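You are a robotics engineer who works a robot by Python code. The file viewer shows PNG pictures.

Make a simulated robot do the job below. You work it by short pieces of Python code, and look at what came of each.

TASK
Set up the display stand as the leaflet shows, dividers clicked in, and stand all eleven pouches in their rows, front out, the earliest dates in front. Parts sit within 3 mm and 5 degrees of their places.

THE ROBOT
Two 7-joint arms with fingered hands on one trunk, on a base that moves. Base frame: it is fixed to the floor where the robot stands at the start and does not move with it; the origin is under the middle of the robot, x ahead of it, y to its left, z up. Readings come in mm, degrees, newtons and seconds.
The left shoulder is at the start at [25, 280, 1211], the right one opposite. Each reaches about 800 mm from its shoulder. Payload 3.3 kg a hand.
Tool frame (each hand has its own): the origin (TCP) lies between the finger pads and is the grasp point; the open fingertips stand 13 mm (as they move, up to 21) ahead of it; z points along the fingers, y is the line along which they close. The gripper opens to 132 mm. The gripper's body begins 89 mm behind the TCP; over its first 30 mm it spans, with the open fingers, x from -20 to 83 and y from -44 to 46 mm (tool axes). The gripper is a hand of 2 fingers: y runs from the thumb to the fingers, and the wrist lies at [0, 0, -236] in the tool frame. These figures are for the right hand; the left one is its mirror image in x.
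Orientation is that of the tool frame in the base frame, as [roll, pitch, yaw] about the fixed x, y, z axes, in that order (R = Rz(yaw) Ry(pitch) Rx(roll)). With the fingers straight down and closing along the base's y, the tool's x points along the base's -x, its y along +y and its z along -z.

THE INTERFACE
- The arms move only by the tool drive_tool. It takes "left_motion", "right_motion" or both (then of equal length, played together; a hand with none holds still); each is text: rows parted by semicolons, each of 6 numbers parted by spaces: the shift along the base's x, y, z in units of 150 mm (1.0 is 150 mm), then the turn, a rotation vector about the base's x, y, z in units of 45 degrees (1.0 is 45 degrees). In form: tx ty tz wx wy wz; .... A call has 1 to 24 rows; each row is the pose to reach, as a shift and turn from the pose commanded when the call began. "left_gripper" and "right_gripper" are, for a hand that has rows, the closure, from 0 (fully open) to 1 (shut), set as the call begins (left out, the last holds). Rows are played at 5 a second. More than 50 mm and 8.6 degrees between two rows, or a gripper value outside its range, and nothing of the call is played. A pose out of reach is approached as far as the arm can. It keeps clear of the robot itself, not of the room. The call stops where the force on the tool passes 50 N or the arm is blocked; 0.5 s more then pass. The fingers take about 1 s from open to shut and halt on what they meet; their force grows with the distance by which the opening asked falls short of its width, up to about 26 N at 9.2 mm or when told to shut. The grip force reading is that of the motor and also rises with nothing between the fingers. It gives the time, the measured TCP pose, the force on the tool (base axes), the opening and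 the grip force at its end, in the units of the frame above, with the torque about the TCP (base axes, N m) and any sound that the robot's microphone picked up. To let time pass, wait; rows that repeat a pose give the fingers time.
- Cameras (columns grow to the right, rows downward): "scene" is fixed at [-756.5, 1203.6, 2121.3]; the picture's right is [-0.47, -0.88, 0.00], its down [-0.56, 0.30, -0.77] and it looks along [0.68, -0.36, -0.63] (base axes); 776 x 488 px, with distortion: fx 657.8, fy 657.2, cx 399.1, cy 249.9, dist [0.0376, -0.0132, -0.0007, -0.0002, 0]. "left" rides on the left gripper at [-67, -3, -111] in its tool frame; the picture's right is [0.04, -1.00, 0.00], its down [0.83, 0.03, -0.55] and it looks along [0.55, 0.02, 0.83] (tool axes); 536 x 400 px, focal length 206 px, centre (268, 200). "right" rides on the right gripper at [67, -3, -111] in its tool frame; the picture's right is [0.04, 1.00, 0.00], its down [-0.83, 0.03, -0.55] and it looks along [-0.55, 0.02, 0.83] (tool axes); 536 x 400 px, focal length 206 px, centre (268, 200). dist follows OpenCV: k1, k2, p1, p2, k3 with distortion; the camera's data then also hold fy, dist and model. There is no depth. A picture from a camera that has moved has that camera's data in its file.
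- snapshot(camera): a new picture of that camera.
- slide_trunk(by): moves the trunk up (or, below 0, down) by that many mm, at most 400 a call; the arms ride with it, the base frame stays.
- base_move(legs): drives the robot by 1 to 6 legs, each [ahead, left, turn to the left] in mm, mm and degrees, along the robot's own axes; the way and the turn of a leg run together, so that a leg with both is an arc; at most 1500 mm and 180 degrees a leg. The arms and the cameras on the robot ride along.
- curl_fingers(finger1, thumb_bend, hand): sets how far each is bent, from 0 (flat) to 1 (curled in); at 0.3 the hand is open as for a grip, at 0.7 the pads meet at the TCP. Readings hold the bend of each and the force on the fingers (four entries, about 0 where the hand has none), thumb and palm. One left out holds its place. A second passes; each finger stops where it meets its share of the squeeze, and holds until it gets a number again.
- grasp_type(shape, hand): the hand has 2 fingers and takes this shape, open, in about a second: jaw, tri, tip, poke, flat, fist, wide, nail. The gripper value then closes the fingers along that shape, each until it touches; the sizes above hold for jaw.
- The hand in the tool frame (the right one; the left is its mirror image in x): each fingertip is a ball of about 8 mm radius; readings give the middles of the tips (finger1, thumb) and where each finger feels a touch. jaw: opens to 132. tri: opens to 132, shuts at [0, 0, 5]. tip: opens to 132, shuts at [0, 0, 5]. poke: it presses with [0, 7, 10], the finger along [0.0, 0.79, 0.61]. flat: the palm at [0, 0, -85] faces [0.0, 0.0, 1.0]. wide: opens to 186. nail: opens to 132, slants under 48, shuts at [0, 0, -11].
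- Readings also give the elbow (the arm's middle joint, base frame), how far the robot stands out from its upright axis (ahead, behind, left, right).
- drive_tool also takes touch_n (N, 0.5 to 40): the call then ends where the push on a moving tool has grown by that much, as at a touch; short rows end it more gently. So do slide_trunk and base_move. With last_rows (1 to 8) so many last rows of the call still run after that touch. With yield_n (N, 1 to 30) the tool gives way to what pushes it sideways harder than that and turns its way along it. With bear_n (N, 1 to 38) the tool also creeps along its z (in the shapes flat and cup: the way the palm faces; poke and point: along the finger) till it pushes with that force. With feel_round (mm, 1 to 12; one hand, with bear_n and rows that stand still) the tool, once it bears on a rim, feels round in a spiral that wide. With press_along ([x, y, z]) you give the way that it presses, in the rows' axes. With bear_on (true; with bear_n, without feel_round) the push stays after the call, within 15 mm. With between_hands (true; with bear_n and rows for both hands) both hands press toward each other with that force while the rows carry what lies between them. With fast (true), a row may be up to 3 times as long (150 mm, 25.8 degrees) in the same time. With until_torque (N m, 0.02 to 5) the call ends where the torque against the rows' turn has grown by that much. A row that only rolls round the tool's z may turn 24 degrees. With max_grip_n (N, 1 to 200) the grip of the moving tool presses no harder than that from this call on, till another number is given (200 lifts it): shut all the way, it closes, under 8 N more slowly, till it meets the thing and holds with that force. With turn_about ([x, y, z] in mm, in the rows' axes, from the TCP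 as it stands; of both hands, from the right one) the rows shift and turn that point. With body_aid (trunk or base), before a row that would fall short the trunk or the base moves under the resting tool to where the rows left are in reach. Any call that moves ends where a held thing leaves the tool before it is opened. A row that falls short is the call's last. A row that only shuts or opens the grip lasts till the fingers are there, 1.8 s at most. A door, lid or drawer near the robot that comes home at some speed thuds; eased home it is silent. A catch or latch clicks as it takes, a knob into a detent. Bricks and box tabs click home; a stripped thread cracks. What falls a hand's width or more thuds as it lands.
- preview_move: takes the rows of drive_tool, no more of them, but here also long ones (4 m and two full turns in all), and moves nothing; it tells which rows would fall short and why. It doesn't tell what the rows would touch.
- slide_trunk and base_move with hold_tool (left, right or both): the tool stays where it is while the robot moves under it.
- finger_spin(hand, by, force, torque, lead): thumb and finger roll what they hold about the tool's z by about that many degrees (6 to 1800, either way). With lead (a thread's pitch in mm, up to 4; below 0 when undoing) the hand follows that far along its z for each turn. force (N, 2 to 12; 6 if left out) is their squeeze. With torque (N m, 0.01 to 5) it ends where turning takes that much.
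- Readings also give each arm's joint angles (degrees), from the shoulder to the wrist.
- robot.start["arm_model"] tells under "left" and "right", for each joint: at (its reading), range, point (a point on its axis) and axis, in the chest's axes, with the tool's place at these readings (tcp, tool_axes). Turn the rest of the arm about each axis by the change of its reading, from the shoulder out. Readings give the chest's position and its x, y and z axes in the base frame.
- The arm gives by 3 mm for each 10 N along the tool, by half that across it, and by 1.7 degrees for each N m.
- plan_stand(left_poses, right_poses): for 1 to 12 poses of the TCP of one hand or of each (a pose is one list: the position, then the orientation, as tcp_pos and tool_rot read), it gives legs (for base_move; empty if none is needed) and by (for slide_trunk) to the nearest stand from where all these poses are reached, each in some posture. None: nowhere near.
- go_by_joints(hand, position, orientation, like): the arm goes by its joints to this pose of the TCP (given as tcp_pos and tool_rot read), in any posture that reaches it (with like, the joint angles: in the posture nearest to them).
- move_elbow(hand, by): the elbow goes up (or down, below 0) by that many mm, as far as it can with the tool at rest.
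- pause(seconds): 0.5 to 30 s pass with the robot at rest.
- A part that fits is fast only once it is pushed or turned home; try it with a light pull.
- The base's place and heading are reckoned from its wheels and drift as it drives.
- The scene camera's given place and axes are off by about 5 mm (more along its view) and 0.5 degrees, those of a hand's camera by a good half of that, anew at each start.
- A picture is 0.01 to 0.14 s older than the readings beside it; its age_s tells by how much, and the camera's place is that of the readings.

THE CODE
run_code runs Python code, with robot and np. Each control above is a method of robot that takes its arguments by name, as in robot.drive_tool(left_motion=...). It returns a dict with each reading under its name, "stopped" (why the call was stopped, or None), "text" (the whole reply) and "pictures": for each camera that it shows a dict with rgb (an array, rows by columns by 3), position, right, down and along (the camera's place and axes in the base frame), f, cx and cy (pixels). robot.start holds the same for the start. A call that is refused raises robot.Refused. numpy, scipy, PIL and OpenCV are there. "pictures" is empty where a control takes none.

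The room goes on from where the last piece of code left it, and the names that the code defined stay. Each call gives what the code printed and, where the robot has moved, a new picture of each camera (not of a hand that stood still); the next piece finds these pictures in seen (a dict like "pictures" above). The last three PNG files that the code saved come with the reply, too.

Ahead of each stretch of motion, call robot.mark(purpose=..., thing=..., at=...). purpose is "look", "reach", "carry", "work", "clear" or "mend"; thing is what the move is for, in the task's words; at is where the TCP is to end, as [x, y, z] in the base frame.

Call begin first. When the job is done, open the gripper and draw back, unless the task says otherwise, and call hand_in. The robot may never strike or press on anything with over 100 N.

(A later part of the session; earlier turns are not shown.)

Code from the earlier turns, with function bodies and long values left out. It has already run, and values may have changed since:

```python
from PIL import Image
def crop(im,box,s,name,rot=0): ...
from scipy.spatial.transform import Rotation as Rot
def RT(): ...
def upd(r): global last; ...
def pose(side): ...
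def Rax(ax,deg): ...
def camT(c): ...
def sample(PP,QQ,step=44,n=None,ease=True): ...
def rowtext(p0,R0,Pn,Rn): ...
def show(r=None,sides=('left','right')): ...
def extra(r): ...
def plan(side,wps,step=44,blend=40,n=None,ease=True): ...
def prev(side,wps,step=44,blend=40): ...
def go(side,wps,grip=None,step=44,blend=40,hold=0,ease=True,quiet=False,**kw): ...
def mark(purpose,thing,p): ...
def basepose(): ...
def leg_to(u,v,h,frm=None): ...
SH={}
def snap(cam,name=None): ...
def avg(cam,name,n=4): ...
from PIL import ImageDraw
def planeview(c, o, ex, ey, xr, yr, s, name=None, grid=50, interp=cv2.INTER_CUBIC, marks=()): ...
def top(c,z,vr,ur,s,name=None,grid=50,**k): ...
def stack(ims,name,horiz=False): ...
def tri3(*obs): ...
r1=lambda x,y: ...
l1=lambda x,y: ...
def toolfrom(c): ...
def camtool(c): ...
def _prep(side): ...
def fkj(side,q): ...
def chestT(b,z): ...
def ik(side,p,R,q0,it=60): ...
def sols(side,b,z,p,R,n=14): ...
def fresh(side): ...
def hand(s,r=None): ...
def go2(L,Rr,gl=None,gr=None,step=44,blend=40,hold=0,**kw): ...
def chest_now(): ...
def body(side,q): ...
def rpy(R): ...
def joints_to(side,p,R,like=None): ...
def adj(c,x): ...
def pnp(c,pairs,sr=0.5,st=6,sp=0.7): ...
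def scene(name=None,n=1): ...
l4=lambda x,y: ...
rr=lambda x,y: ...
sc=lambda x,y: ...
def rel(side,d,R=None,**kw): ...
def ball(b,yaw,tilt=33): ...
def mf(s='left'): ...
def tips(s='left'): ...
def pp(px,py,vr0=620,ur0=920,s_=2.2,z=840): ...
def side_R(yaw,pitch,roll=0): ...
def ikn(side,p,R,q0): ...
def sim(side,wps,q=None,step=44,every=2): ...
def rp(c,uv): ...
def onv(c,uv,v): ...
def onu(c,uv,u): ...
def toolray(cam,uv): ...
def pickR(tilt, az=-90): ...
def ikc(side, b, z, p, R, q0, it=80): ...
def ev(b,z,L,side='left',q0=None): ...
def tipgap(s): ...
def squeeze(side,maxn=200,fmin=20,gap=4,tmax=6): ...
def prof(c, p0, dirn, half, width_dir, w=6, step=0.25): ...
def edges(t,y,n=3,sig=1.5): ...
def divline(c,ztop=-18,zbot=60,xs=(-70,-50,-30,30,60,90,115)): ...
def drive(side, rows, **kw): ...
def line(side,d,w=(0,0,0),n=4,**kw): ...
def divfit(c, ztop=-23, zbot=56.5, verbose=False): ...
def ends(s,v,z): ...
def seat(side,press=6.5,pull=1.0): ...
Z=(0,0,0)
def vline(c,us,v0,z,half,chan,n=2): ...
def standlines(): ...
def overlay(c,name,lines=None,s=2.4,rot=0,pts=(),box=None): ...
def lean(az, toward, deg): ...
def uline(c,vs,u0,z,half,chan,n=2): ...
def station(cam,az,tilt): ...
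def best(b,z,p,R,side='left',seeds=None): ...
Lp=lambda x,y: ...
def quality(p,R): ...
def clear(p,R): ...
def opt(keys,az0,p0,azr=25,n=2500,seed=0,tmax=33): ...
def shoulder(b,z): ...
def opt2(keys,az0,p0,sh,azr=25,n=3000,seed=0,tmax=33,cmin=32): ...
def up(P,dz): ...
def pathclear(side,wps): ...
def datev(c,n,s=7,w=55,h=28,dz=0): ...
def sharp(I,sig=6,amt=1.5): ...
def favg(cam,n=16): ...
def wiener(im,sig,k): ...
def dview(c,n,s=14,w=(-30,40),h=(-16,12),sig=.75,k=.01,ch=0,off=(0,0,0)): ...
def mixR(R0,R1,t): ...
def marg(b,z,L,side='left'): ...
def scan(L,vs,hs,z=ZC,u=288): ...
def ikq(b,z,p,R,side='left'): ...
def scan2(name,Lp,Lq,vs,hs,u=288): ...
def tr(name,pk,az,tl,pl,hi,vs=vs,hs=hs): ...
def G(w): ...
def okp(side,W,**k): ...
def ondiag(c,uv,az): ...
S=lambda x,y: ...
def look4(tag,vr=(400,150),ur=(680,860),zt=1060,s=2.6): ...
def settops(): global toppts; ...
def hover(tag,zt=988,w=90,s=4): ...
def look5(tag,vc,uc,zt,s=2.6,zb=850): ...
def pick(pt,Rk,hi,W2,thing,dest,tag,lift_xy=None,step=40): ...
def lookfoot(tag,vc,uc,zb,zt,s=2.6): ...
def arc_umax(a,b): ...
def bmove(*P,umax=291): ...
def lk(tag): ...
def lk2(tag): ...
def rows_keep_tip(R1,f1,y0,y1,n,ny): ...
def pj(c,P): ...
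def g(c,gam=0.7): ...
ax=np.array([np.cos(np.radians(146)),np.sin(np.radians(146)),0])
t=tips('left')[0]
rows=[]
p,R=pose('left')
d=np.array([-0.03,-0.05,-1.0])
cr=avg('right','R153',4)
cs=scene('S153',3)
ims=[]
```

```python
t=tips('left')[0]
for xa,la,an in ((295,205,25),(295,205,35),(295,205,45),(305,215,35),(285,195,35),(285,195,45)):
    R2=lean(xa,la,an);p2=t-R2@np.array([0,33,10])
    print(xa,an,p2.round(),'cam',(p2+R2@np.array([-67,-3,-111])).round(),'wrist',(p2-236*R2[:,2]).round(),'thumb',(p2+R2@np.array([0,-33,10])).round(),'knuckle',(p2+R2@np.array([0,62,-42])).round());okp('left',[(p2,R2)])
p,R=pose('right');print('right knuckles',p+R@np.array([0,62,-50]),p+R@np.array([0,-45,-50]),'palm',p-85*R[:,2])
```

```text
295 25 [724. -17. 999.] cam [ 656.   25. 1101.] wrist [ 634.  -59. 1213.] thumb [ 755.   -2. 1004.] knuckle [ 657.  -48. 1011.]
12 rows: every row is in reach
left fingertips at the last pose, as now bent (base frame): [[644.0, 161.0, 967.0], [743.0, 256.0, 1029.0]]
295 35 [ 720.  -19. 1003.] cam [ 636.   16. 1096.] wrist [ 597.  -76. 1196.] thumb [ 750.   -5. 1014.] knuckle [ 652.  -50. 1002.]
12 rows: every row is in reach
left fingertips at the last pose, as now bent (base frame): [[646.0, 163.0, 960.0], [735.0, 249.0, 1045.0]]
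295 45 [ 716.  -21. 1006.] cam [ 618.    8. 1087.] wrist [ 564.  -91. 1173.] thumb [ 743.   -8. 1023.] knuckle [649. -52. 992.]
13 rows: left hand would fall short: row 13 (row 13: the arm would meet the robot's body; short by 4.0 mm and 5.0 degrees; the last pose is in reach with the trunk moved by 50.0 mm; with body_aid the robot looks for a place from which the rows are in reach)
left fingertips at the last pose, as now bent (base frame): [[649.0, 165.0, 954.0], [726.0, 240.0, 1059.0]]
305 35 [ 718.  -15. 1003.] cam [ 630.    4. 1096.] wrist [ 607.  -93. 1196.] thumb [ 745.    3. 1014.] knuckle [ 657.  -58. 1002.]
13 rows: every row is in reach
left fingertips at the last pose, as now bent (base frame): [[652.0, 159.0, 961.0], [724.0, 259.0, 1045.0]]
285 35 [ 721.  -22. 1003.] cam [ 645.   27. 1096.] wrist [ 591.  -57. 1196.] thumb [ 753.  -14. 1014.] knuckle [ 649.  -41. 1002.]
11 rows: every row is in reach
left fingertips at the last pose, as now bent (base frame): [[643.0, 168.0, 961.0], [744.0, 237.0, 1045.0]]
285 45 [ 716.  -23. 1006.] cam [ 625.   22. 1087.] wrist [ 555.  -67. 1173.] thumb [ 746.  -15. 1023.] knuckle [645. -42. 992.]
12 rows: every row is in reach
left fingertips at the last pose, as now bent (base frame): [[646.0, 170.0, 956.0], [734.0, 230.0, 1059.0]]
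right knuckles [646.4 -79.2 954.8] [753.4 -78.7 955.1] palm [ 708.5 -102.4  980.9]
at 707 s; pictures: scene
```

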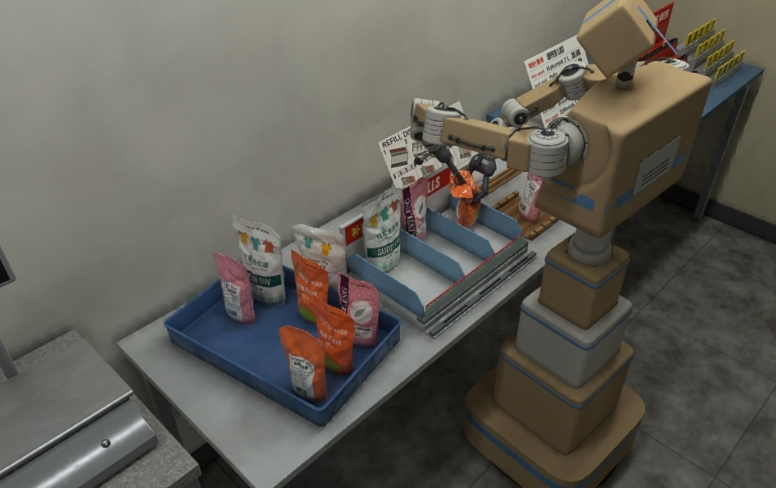

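```python
p,R=pose('left');f0=tips('left')[0];f1=f0+np.array([-4,-2,4.])
R1=lean(290,200,35)
def tiprows(p,R,f0,R1,f1,y0,y1,n,ny,z0=5.,z1=10.):
    out=[]
    for i in range(1,n+1):
        t=i/n;Rt=mixR(R,R1,t);s=min(1,i/ny);y=y0+(y1-y0)*s;f=f0+(f1-f0)*t
        P=f-Rt@np.array([0,y,z0+(z1-z0)*s]);out.append((P-p,Rot.from_matrix(Rt@R.T).as_rotvec(degrees=True)))
    return out
print(np.linalg.norm(Rot.from_matrix(R1@R.T).as_rotvec(degrees=True)))
rows=tiprows(p,R,f0,R1,f1,74,31,14,3);rows+=[rows[-1]]*2
mark('mend','orange pouch',p+rows[-1][0])
r=drive('left',rows,left_gripper=G(46))
print(mf('left'),mf('right'),tipgap('right'),tips('left'));hand('left');show(sides=('right',))
cr=avg('right','R154',4);cl=avg('left','L154',4);cs=scene('S154',3)
I=overlay(dict(cr,rgb=g(cr,0.6)),'r.png',lines=[],s=5,pts=[tips('left')[0]],box=(180,200,390,375));crop(cs['rgb'],(400,110,540,250),7,'s.png')
I=overlay(dict(cl,rgb=g(cl,0.7)),'l.png',lines=[],s=4,pts=[tips('left')[0]],box=(100,80,380,320))
```

```text
73.11669597001959
  >> left joints allow a turn about the tool's z of: [80.0, -130.0]
  >> stops so far: 2
t 710.7 stopped: None {}
left p [ 714.8  -23.3 1011.2] z [0.539, 0.189, -0.821] x [0.357, -0.934, 0.019] F [  3.   -0.1 -13.7] M [0.28, -0.54, 0.03] w 34.9 gf 0.6 
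   q [101.9, -12.5, -120.6, 98.8, -79.9, -19.2, 47.3] elbow [ 590.5   75.8 1381.2]
[  2.5   0.1 -14.3] [-2.4  0.1  9.2] 13.144810858881897 [array([695.6, -31.3, 988.6]), array([ 737.8,  -13.8, 1023.4])]
{'ft_force': [2.9, 0.8, -13.7], 'mean force': [2.31, 0.83, -14.33], 'ft_torque': [0.43, -0.43, 0.03], 'gripper_width': 34.9, 'finger_force': 0.6, 'shape': 'jaw', 'bend': [0.57, 0.59], 'finger forces': [0.0, 0.0, 0.0, 0.0, 0.0, 0.0], 'fingertips': [[0.2, 29.9, 6.7], [-0.5, -27.4, 4.2]]}
t 710.7 stopped: None {}
right p [706.7 -46.6 917.4] z [-0.007, 0.672, -0.741] x [0.008, -0.741, -0.672] F [-3.5  0.7  7.8] M [0.02, 0.08, 0.1] w 18.7 gf 18.4 
   q [75.6, 0.5, -116.4, 59.4, -22.0, 20.3, -24.3] elbow [ 568.3 -374.  1253.4]
at 712 s; pictures: scene, left, r.png, s.png, l.png
```

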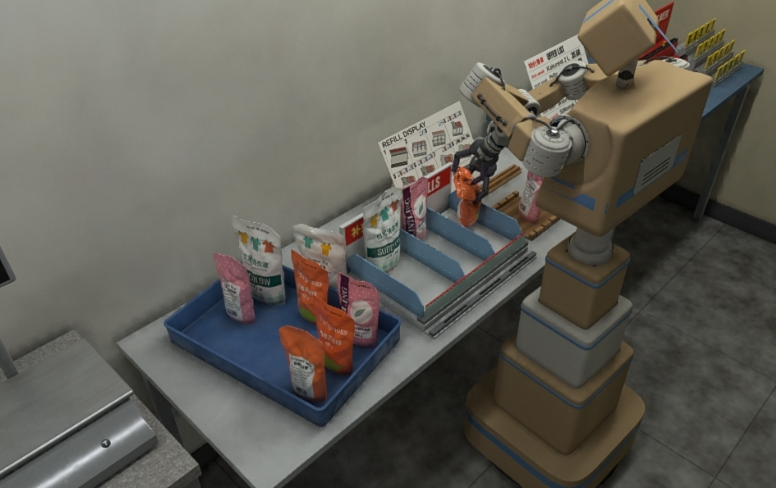

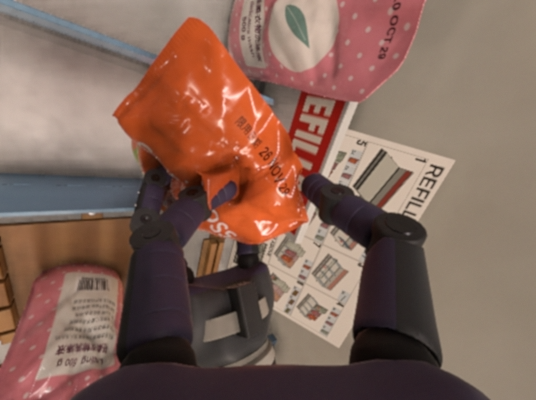

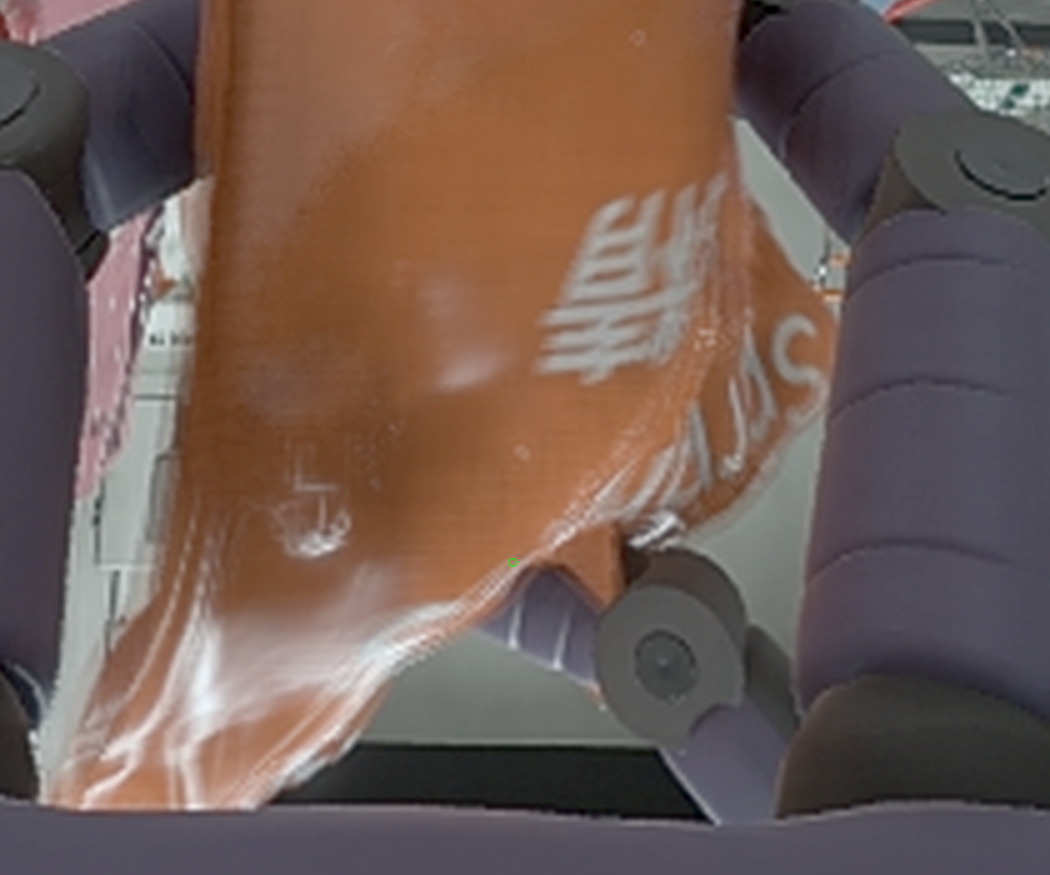

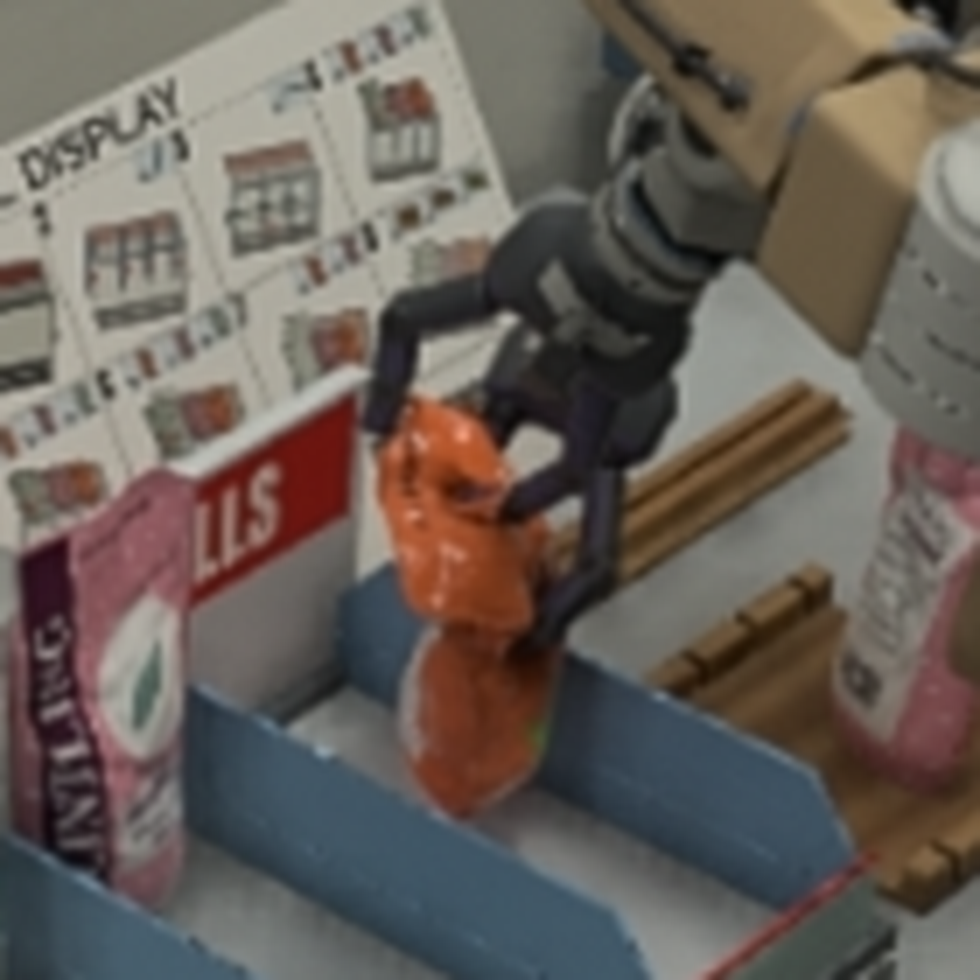

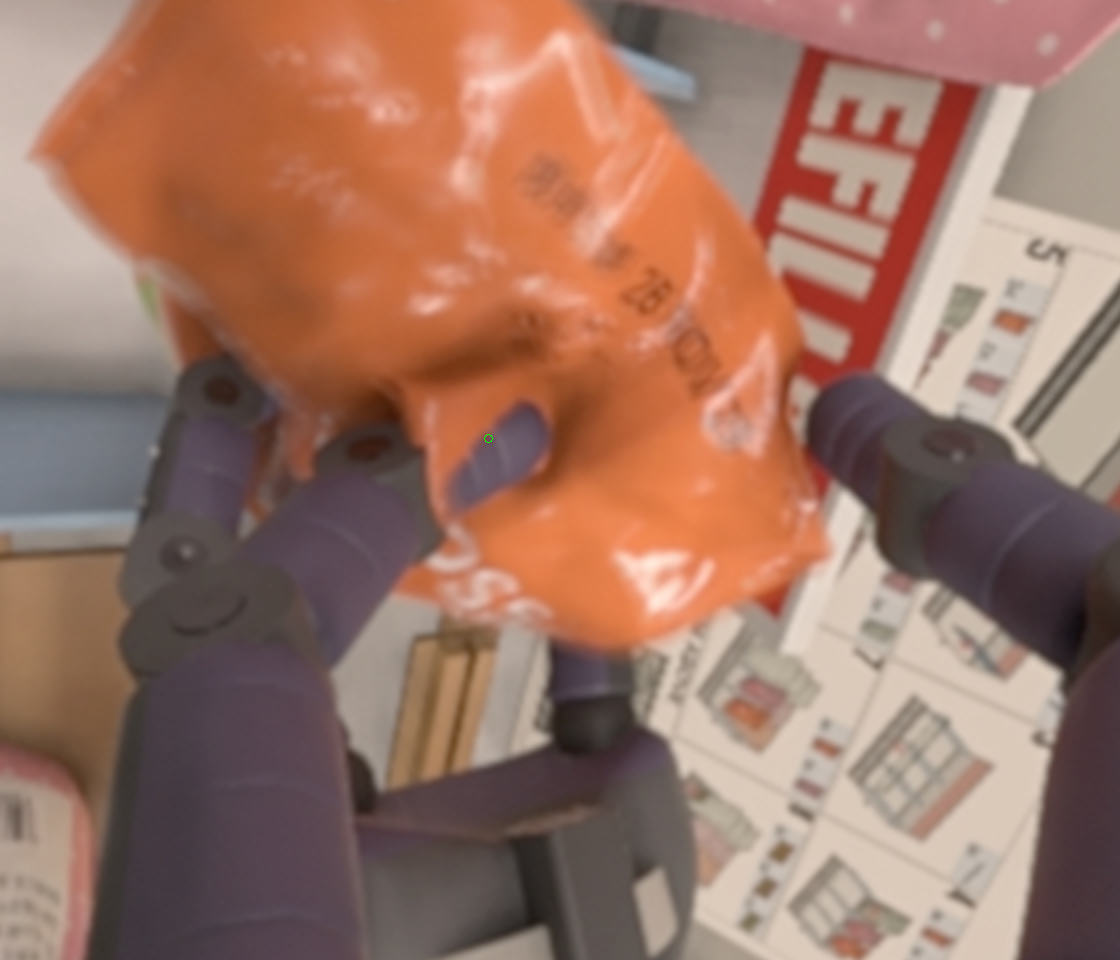

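```python
p,R=pose('left');t=tips('left')[0];a=np.array([0.83,0.30,-0.47]);a/=np.linalg.norm(a)
for ax2 in (-a,np.array([-.94,-.34,0.])):
  for an in (30,45,60):
    Q=Rax(ax2,an);p2=t+Q@(p-t);R2=Q@R
    print(an,p2.round(),'cam',(p2+R2@np.array([-67,-3,-111])).round(),'wrist',(p2-236*R2[:,2]).round(),'thumb',(p2+R2@np.array([0,-28,5])).round(),'knuckle',(p2+R2@np.array([0,62,-42])).round(),(p2+R2@np.array([0,-62,-42])).round());okp('left',[(p2,R2)])
```

```text
30 [ 708.  -10. 1007.] cam [ 603.   42. 1063.] wrist [ 556.   -7. 1188.] thumb [ 727.    9. 1016.] knuckle [ 646.  -53. 1011.] [ 715.   34. 1068.]
6 rows: every row is in reach
left fingertips at the last pose, as now bent (base frame): [[669.0, 185.0, 987.0], [687.0, 233.0, 1014.0]]
45 [ 704.   -5. 1003.] cam [ 589.   43. 1039.] wrist [ 536.   16. 1168.] thumb [ 719.   18. 1009.] knuckle [ 647.  -54. 1012.] [ 700.   51. 1052.]
8 rows: every row is in reach
left fingertips at the last pose, as now bent (base frame): [[669.0, 185.0, 987.0], [677.0, 239.0, 1006.0]]
60 [699.  -2. 997.] cam [ 577.   37. 1014.] wrist [ 516.   32. 1143.] thumb [712.  23. 999.] knuckle [ 648.  -54. 1013.] [ 685.   62. 1033.]
10 rows: every row is in reach
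left fingertips at the last pose, as now bent (base frame): [[669.0, 184.0, 987.0], [668.0, 242.0, 997.0]]
30 [ 711.  -13. 1008.] cam [ 617.   64. 1053.] wrist [ 551.   34. 1175.] thumb [ 733.    2. 1018.] knuckle [ 641.  -40. 1008.] [ 724.   31. 1067.]
6 rows: every row is in reach
left fingertips at the last pose, as now bent (base frame): [[669.0, 185.0, 987.0], [695.0, 228.0, 1016.0]]
45 [ 709.   -9. 1004.] cam [ 613.   76. 1021.] wrist [ 536.   75. 1140.] thumb [ 731.    9. 1012.] knuckle [ 640.  -36. 1004.] [ 718.   48. 1052.]
8 rows: every row is in reach
left fingertips at the last pose, as now bent (base frame): [[670.0, 186.0, 987.0], [691.0, 233.0, 1010.0]]
60 [708.  -5. 999.] cam [611.  80. 986.] wrist [ 524.  107. 1095.] thumb [ 729.   13. 1004.] knuckle [ 638.  -32. 1000.] [ 713.   61. 1032.]
10 rows: every row is in reach
left fingertips at the last pose, as now bent (base frame): [[669.0, 185.0, 987.0], [688.0, 237.0, 1003.0]]
at 715 s; pictures: scene
```

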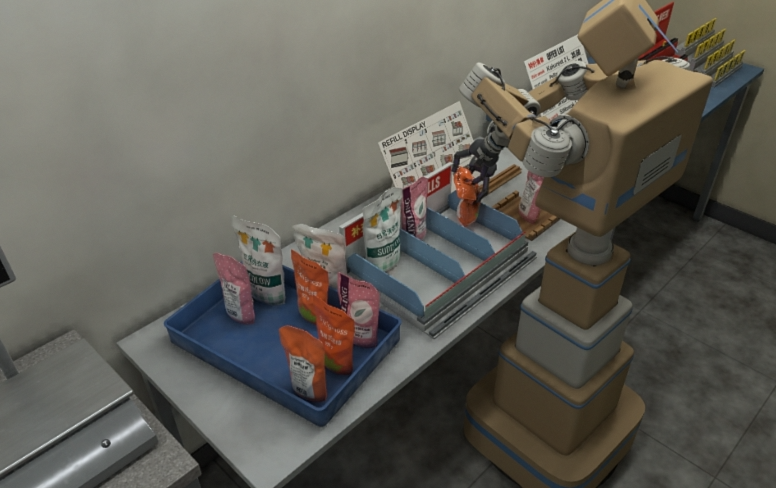

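```python
p,R=pose('left');t=tips('left')[0];axr=-a+np.array([-.94,-.34,0.])*0.4;axr/=np.linalg.norm(axr)
rows=[]
for an in (4,10,16,22,28,34,40,46,52,55,55,55):
    Q=Rax(axr,an);rows.append((t+Q@(p-t)-p+np.array([0,-3,8.])*an/55,an*axr))
mark('mend','orange pouch',p+rows[-1][0])
r=drive('left',rows)
print(mf('left'),mf('right'),tipgap('right'),tips('left'));show(sides=('right',))
cr=avg('right','R155',3);cl=avg('left','L155',3);cs=scene('S155',3)
I=overlay(dict(cr,rgb=g(cr,0.6)),'r.png',lines=[],s=5,pts=[tips('left')[0]],box=(180,200,390,375));crop(cs['rgb'],(400,110,540,250),7,'s.png')
I=overlay(dict(cl,rgb=g(cl,0.7)),'l.png',lines=[],s=4,pts=[tips('left')[0]],box=(100,80,380,320))
```

```text
>> left joints allow a turn about the tool's z of: [300.0, -60.0]
  >> stops so far: 2
t 718.2 stopped: None {}
left p [ 703.6   -5.3 1004.6] z [0.77, -0.233, -0.594] x [0.466, -0.431, 0.773] F [  0.3   1.  -15.3] M [0.61, -0.17, -0.02] w 33.0 gf 1.1 
   q [93.9, -7.4, -137.4, 123.3, -86.2, -68.5, 122.5] elbow [ 605.1  107.3 1333.5]
[  0.9   0.4 -15. ] [-0.3 -0.3  9.5] 10.41098256407739 [array([696.6, -29.2, 995.3]), array([ 718.6,   17.8, 1007.8])]
t 718.2 stopped: None {}
right p [708.8 -45.5 918.6] z [-0.004, 0.674, -0.738] x [0.004, -0.738, -0.674] F [-0.8 -0.4 10.2] M [0.02, 0.17, 0.01] w 18.7 gf 18.1 
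   q [75.6, 0.3, -117.0, 58.9, -21.4, 20.8, -23.8] elbow [ 569.9 -373.3 1252.7]
at 719 s; pictures: scene, left, r.png, s.png, l.png
```

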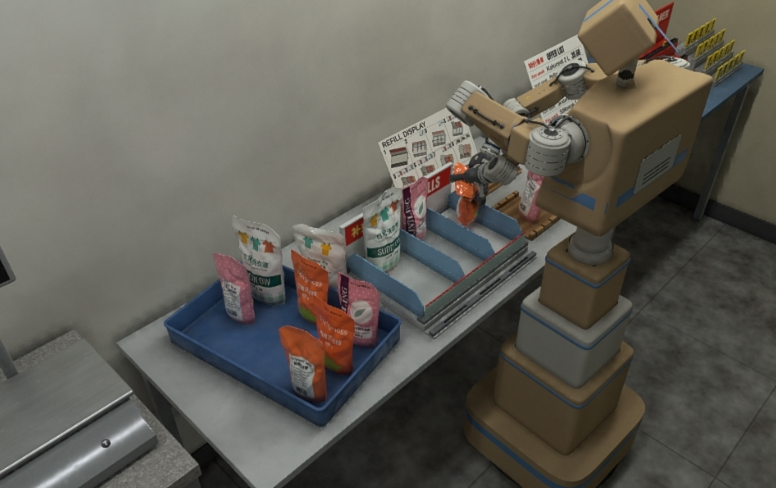

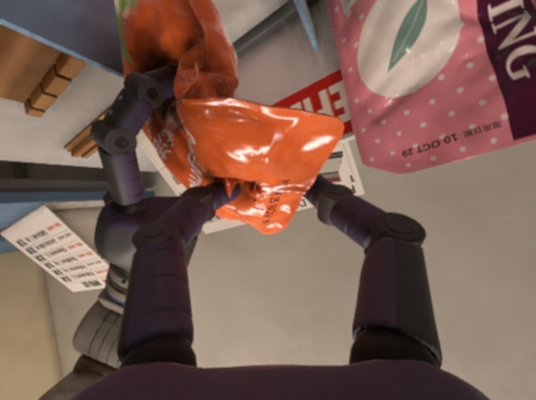

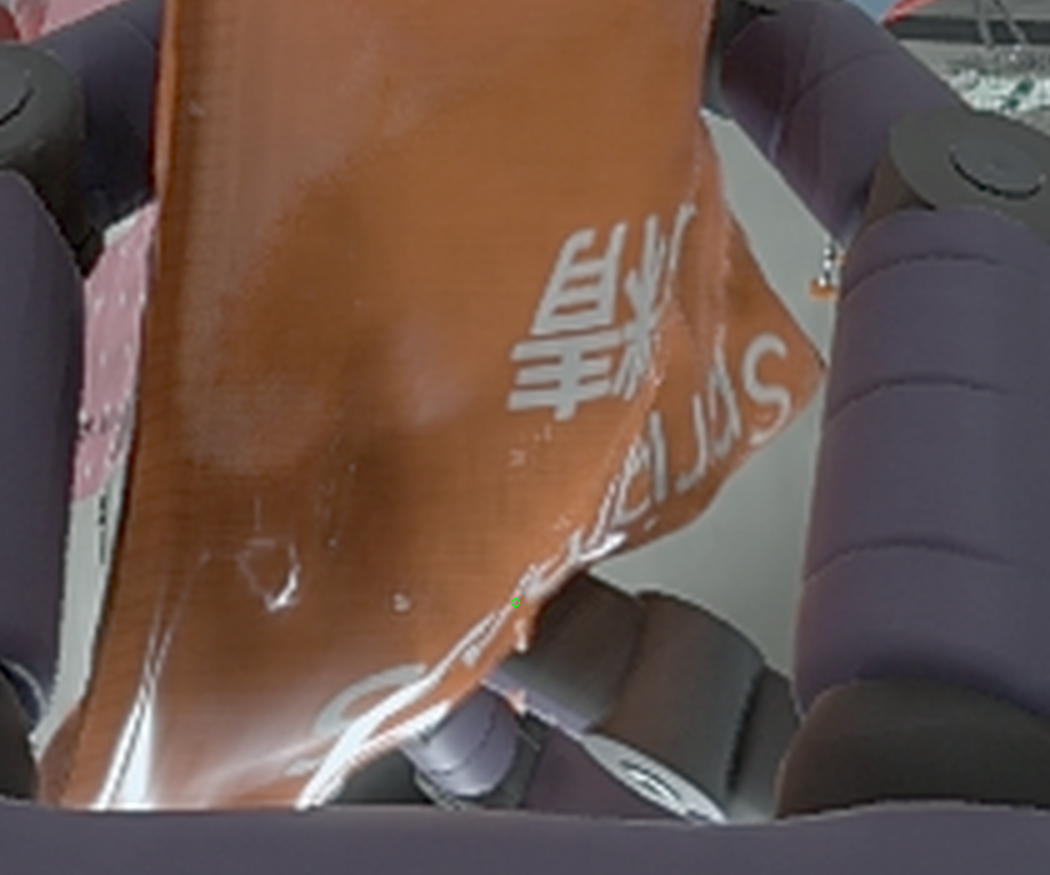

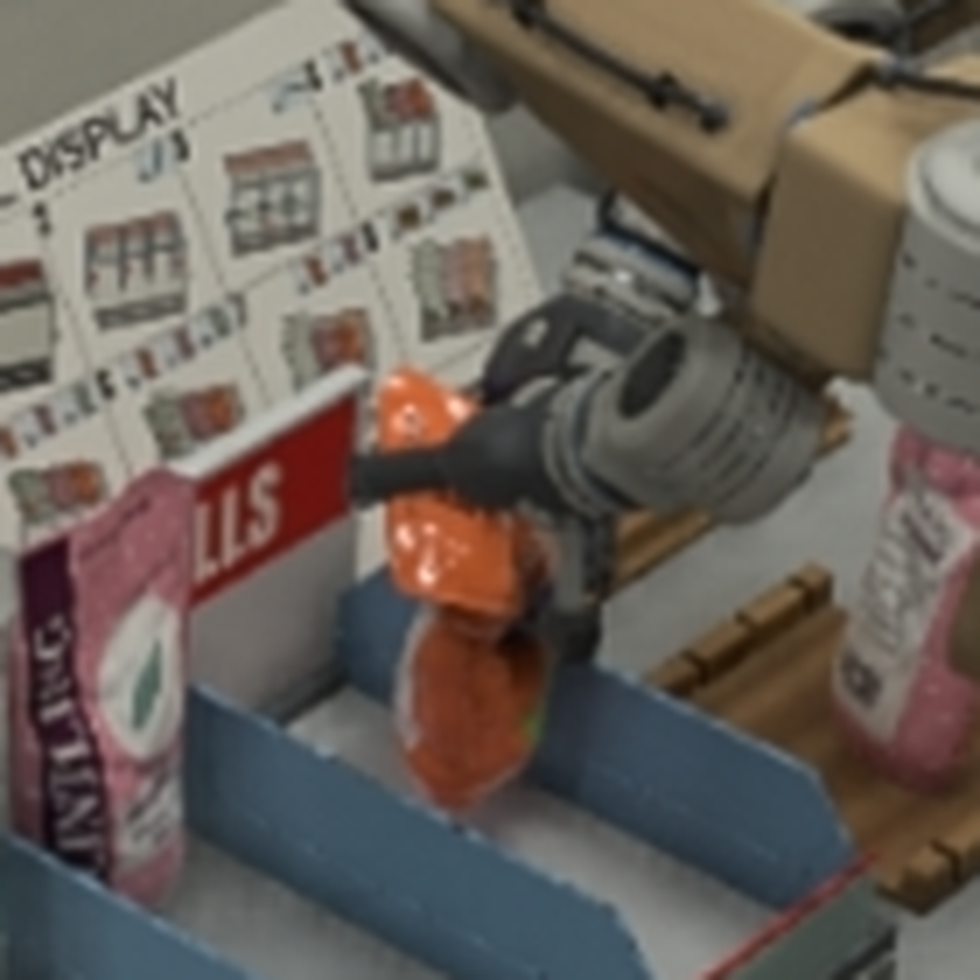

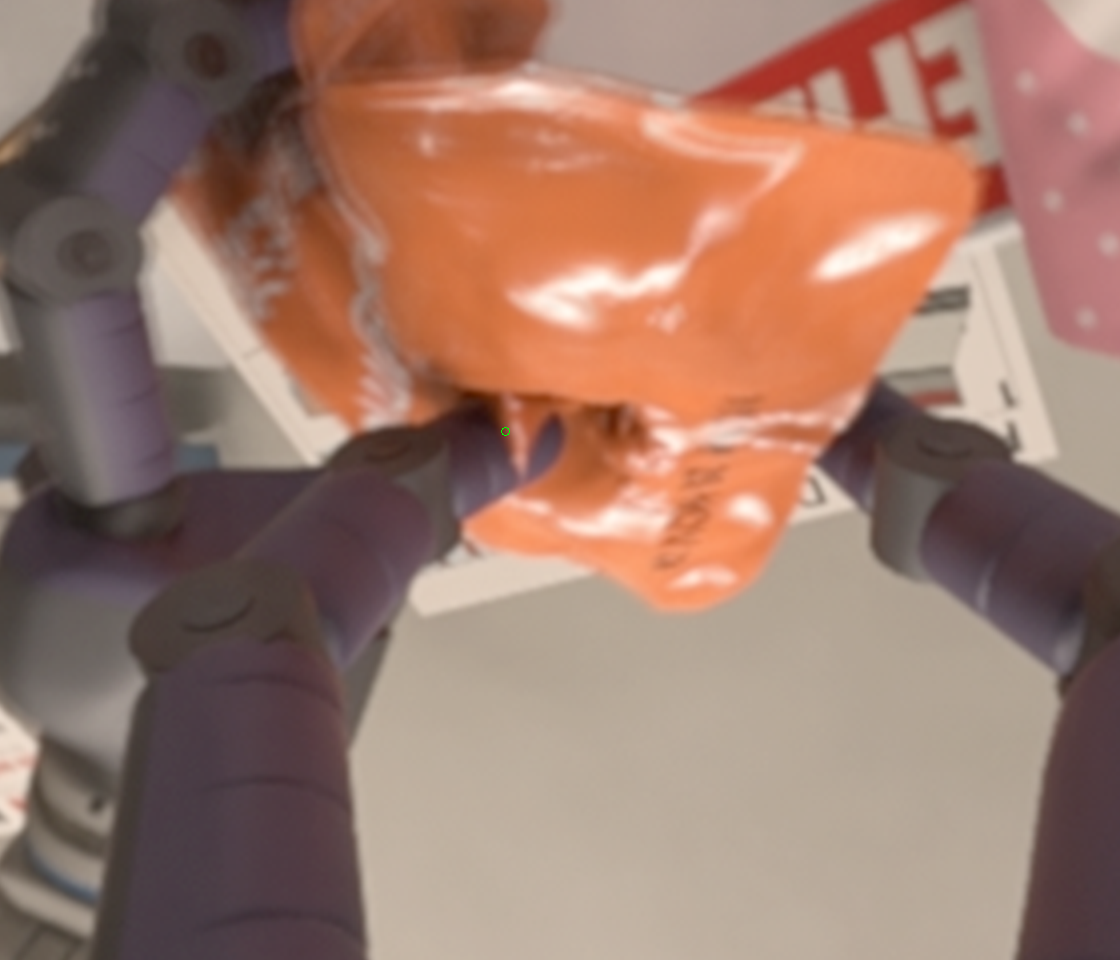

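```python
def drive2(rl,rr_,**kw):
    tx=lambda rows:'; '.join(' '.join('%.5f'%x for x in np.r_[RT()@np.array(d,float)/150,RT()@np.array(w,float)/45]) for d,w in rows)
    r=upd(robot.drive_tool(left_motion=tx(rl),right_motion=tx(rr_),**kw));extra(r);show(r);return r
fr=[.12,.3,.5,.7,.88,1,1,1,1]
mark('mend','orange pouch',pose('left')[0]+np.array([10,8,12.]))
r=drive2([(np.array([10,8,10.])*k,Z) for k in fr],[(np.array([-36,0,2.])*k,Z) for k in fr])
print(mf('left'),mf('right'),tipgap('right'),tips('left'),tips('right'))
def lookm(n):
    cr=avg('right','R%d'%n,3);cl=avg('left','L%d'%n,3);cs=scene('S%d'%n,3)
    overlay(dict(cr,rgb=g(cr,0.6)),'r.png',lines=[],s=4,pts=[tips('left')[0]],box=(130,170,400,380));crop(cs['rgb'],(400,110,540,250),6,'s.png')
    overlay(dict(cl,rgb=g(cl,0.7)),'l.png',lines=[],s=5,pts=[tips('left')[0]],box=(130,100,340,280))
lookm(156)
```

```text
  >> left joints allow a turn about the tool's z of: [290.0, -250.0]
  >> right joints allow a turn about the tool's z of: [260.0, -170.0]
  >> stops so far: 2
  >> stopped in row 5 (left hand): the held thing left the tool; the commanded pose is now the measured one
t 721.0 stopped: stopped in row 5 (left hand): the held thing left the tool; the commanded pose is now the measured one {}
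left p [ 707.9   -0.2 1009.4] z [0.769, -0.24, -0.592] x [0.459, -0.436, 0.774] F [-2.6  0.  -8.7] M [0.41, -0.15, -0.11] w 48.4 gf 0.1 
   q [98.3, -4.7, -138.4, 125.6, -76.1, -68.7, 113.3] elbow [ 607.9  117.7 1354.8]
right p [691.4 -45.6 923.9] z [-0.003, 0.677, -0.736] x [-0.008, -0.736, -0.677] F [ 2.1 -0.1  5.1] M [0.09, 0.23, -0.04] w 15.5 gf 18.1 
   q [76.8, 3.7, -115.8, 67.7, -21.5, 15.6, -21.9] elbow [ 570.2 -389.9 1252.6]
[-2.6  0.  -8.7] [ 2.1 -0.1  5.1] 10.00557632508843 [array([696.4, -30.8, 997.8]), array([ 724.6,   25.6, 1013.1])] [array([673. , -44.5, 922.5]), array([698.9, -42.5, 921.2])]
at 722 s; pictures: scene, right, left, r.png, s.png, l.png
```

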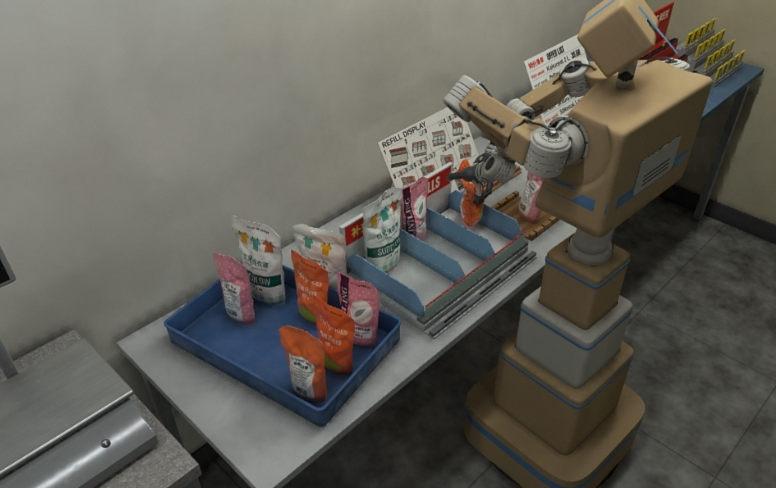

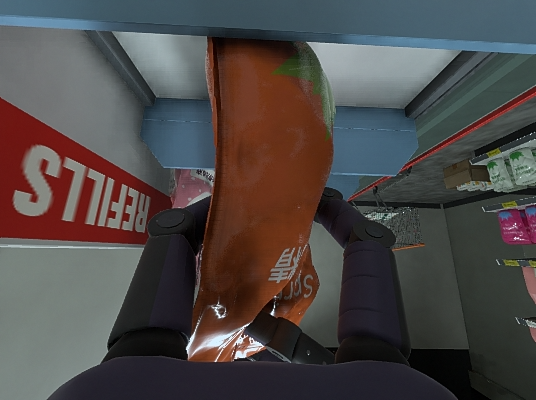

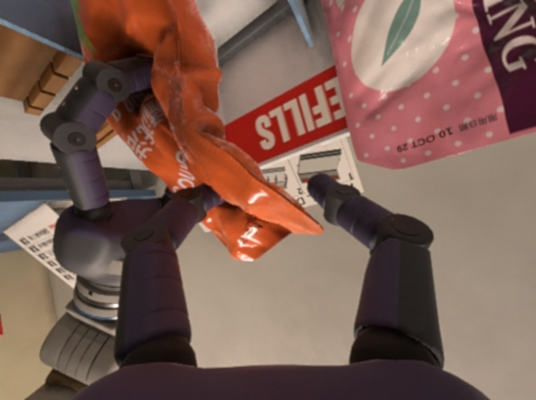

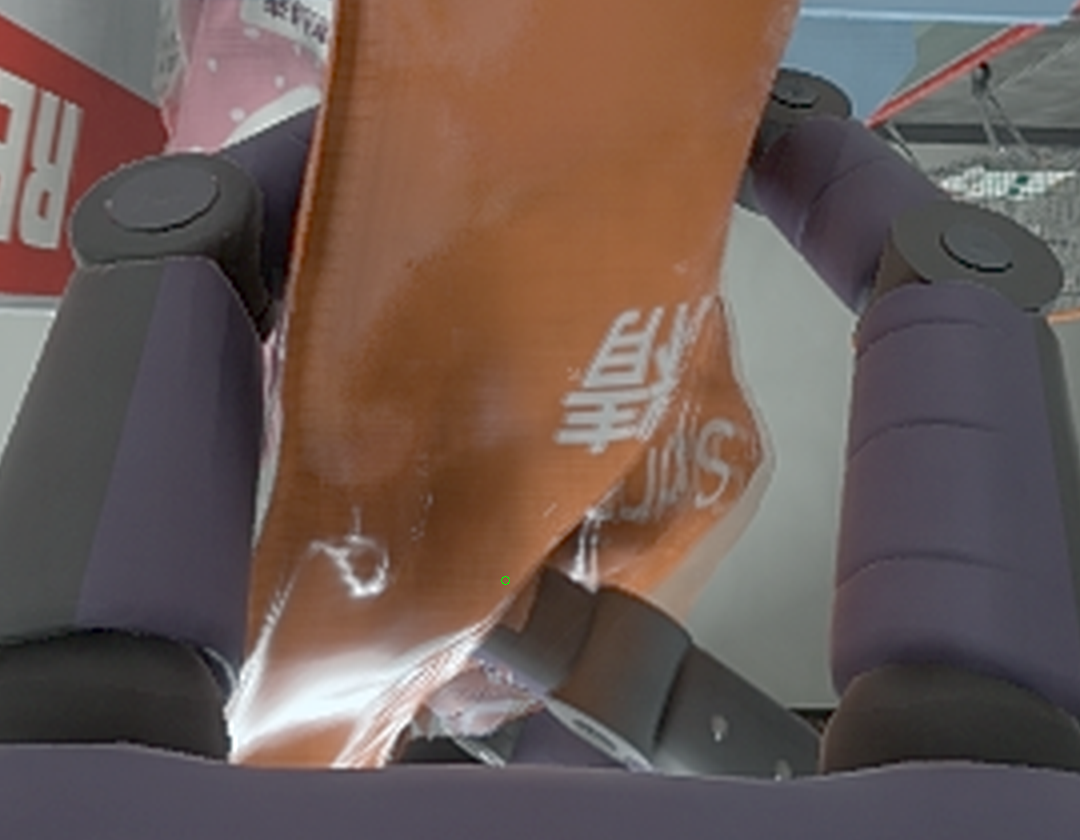

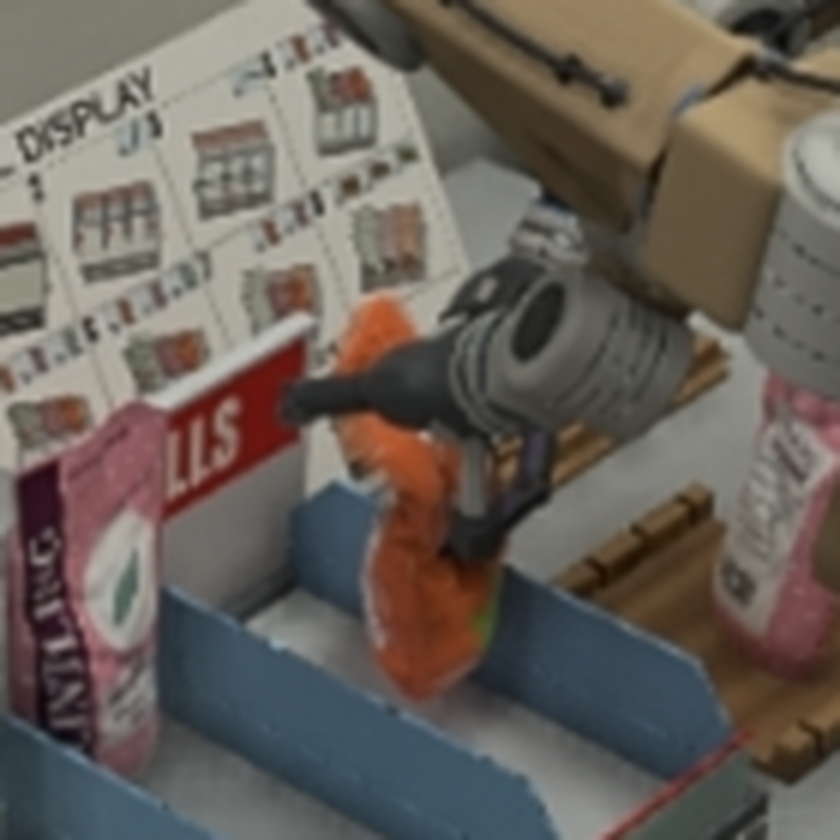

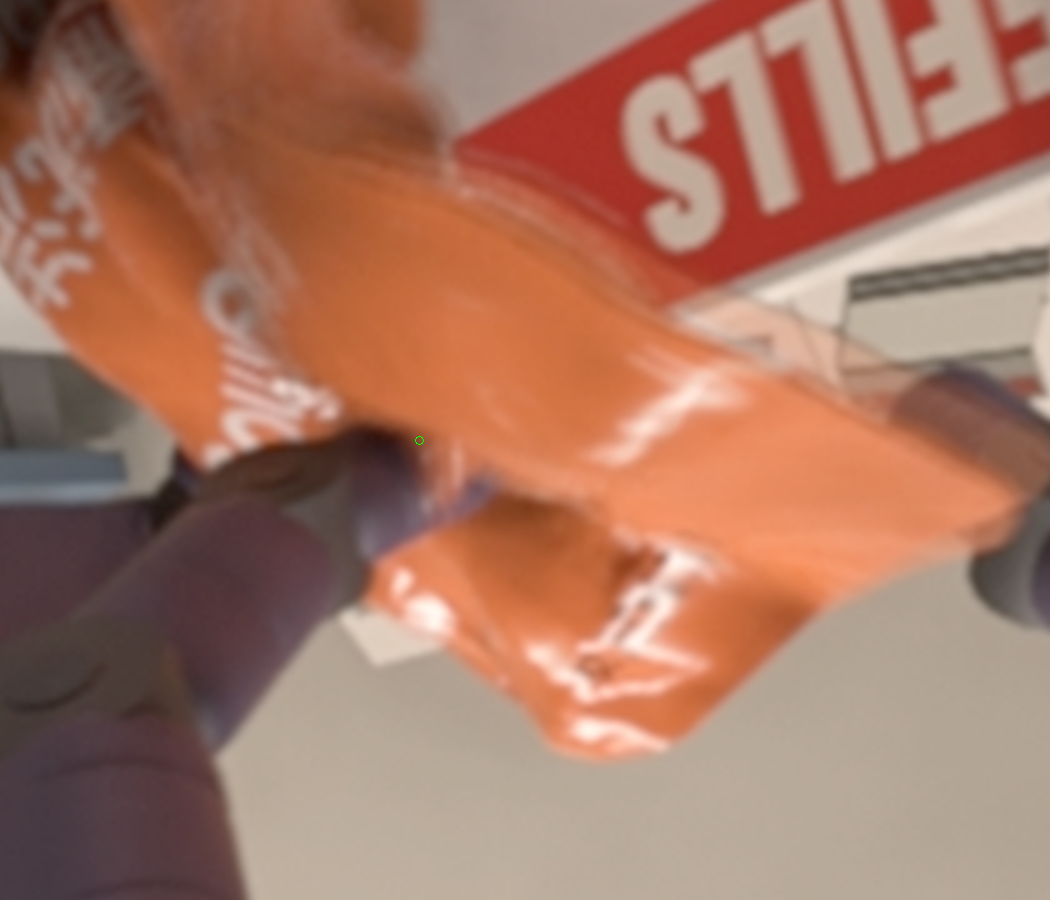

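```python
fr=[.2,.45,.7,.9,1,1,1,1]
mark('mend','orange pouch',pose('left')[0]+np.array([10,8,18.]))
r=drive2([(np.array([10,8,18.])*k,Z) for k in fr],[(np.array([-16,0,0.])*k,Z) for k in fr])
print(mf('left'),mf('right'),tipgap('right'),tips('left'),tips('right'));hand('left')
lookm(157)
```

```text
>> left joints allow a turn about the tool's z of: [280.0, -320.0]
  >> right joints allow a turn about the tool's z of: [260.0, -170.0]
  >> stops so far: 2
t 724.4 stopped: None {}
left p [ 714.9    9.1 1023.4] z [0.765, -0.241, -0.598] x [0.458, -0.449, 0.767] F [-11.9  -5.5 -20.9] M [0.68, -0.05, -0.37] w 49.3 gf 0.1 
   q [100.6, 3.2, -135.1, 128.0, -67.9, -68.2, 98.4] elbow [ 611.7  156.8 1365.1]
right p [679.5 -43.8 929.6] z [0.003, 0.681, -0.733] x [-0.009, -0.732, -0.681] F [12.6  4.7 15.5] M [-0.04, 0.45, 0.01] w 13.8 gf 18.2 
   q [77.3, 5.1, -115.2, 72.5, -21.5, 12.3, -20.9] elbow [ 569.5 -399.5 1258.5]
[-10.9  -4.5 -20.8] [10.8  4.3 15.8] 7.057536728800844 [array([ 703.4,  -22.7, 1011.9]), array([ 731.9,   34.7, 1027.3])] [array([665.9, -43.5, 929.3]), array([688.6, -40.5, 926.7])]
{'ft_force': [-9.6, -8.9, -20.9], 'mean force': [-9.0, -7.63, -20.8], 'ft_torque': [0.66, 0.16, -0.37], 'gripper_width': 49.3, 'finger_force': 0.1, 'shape': 'jaw', 'bend': [0.53, 0.56], 'finger forces': [0.1, 0.0, 0.0, 0.1, 0.0, 0.1], 'fingertips': [[0.2, 35.3, 5.7], [-0.7, -30.6, 4.5]]}
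at 726 s; pictures: scene, right, left, r.png, s.png, l.png
```

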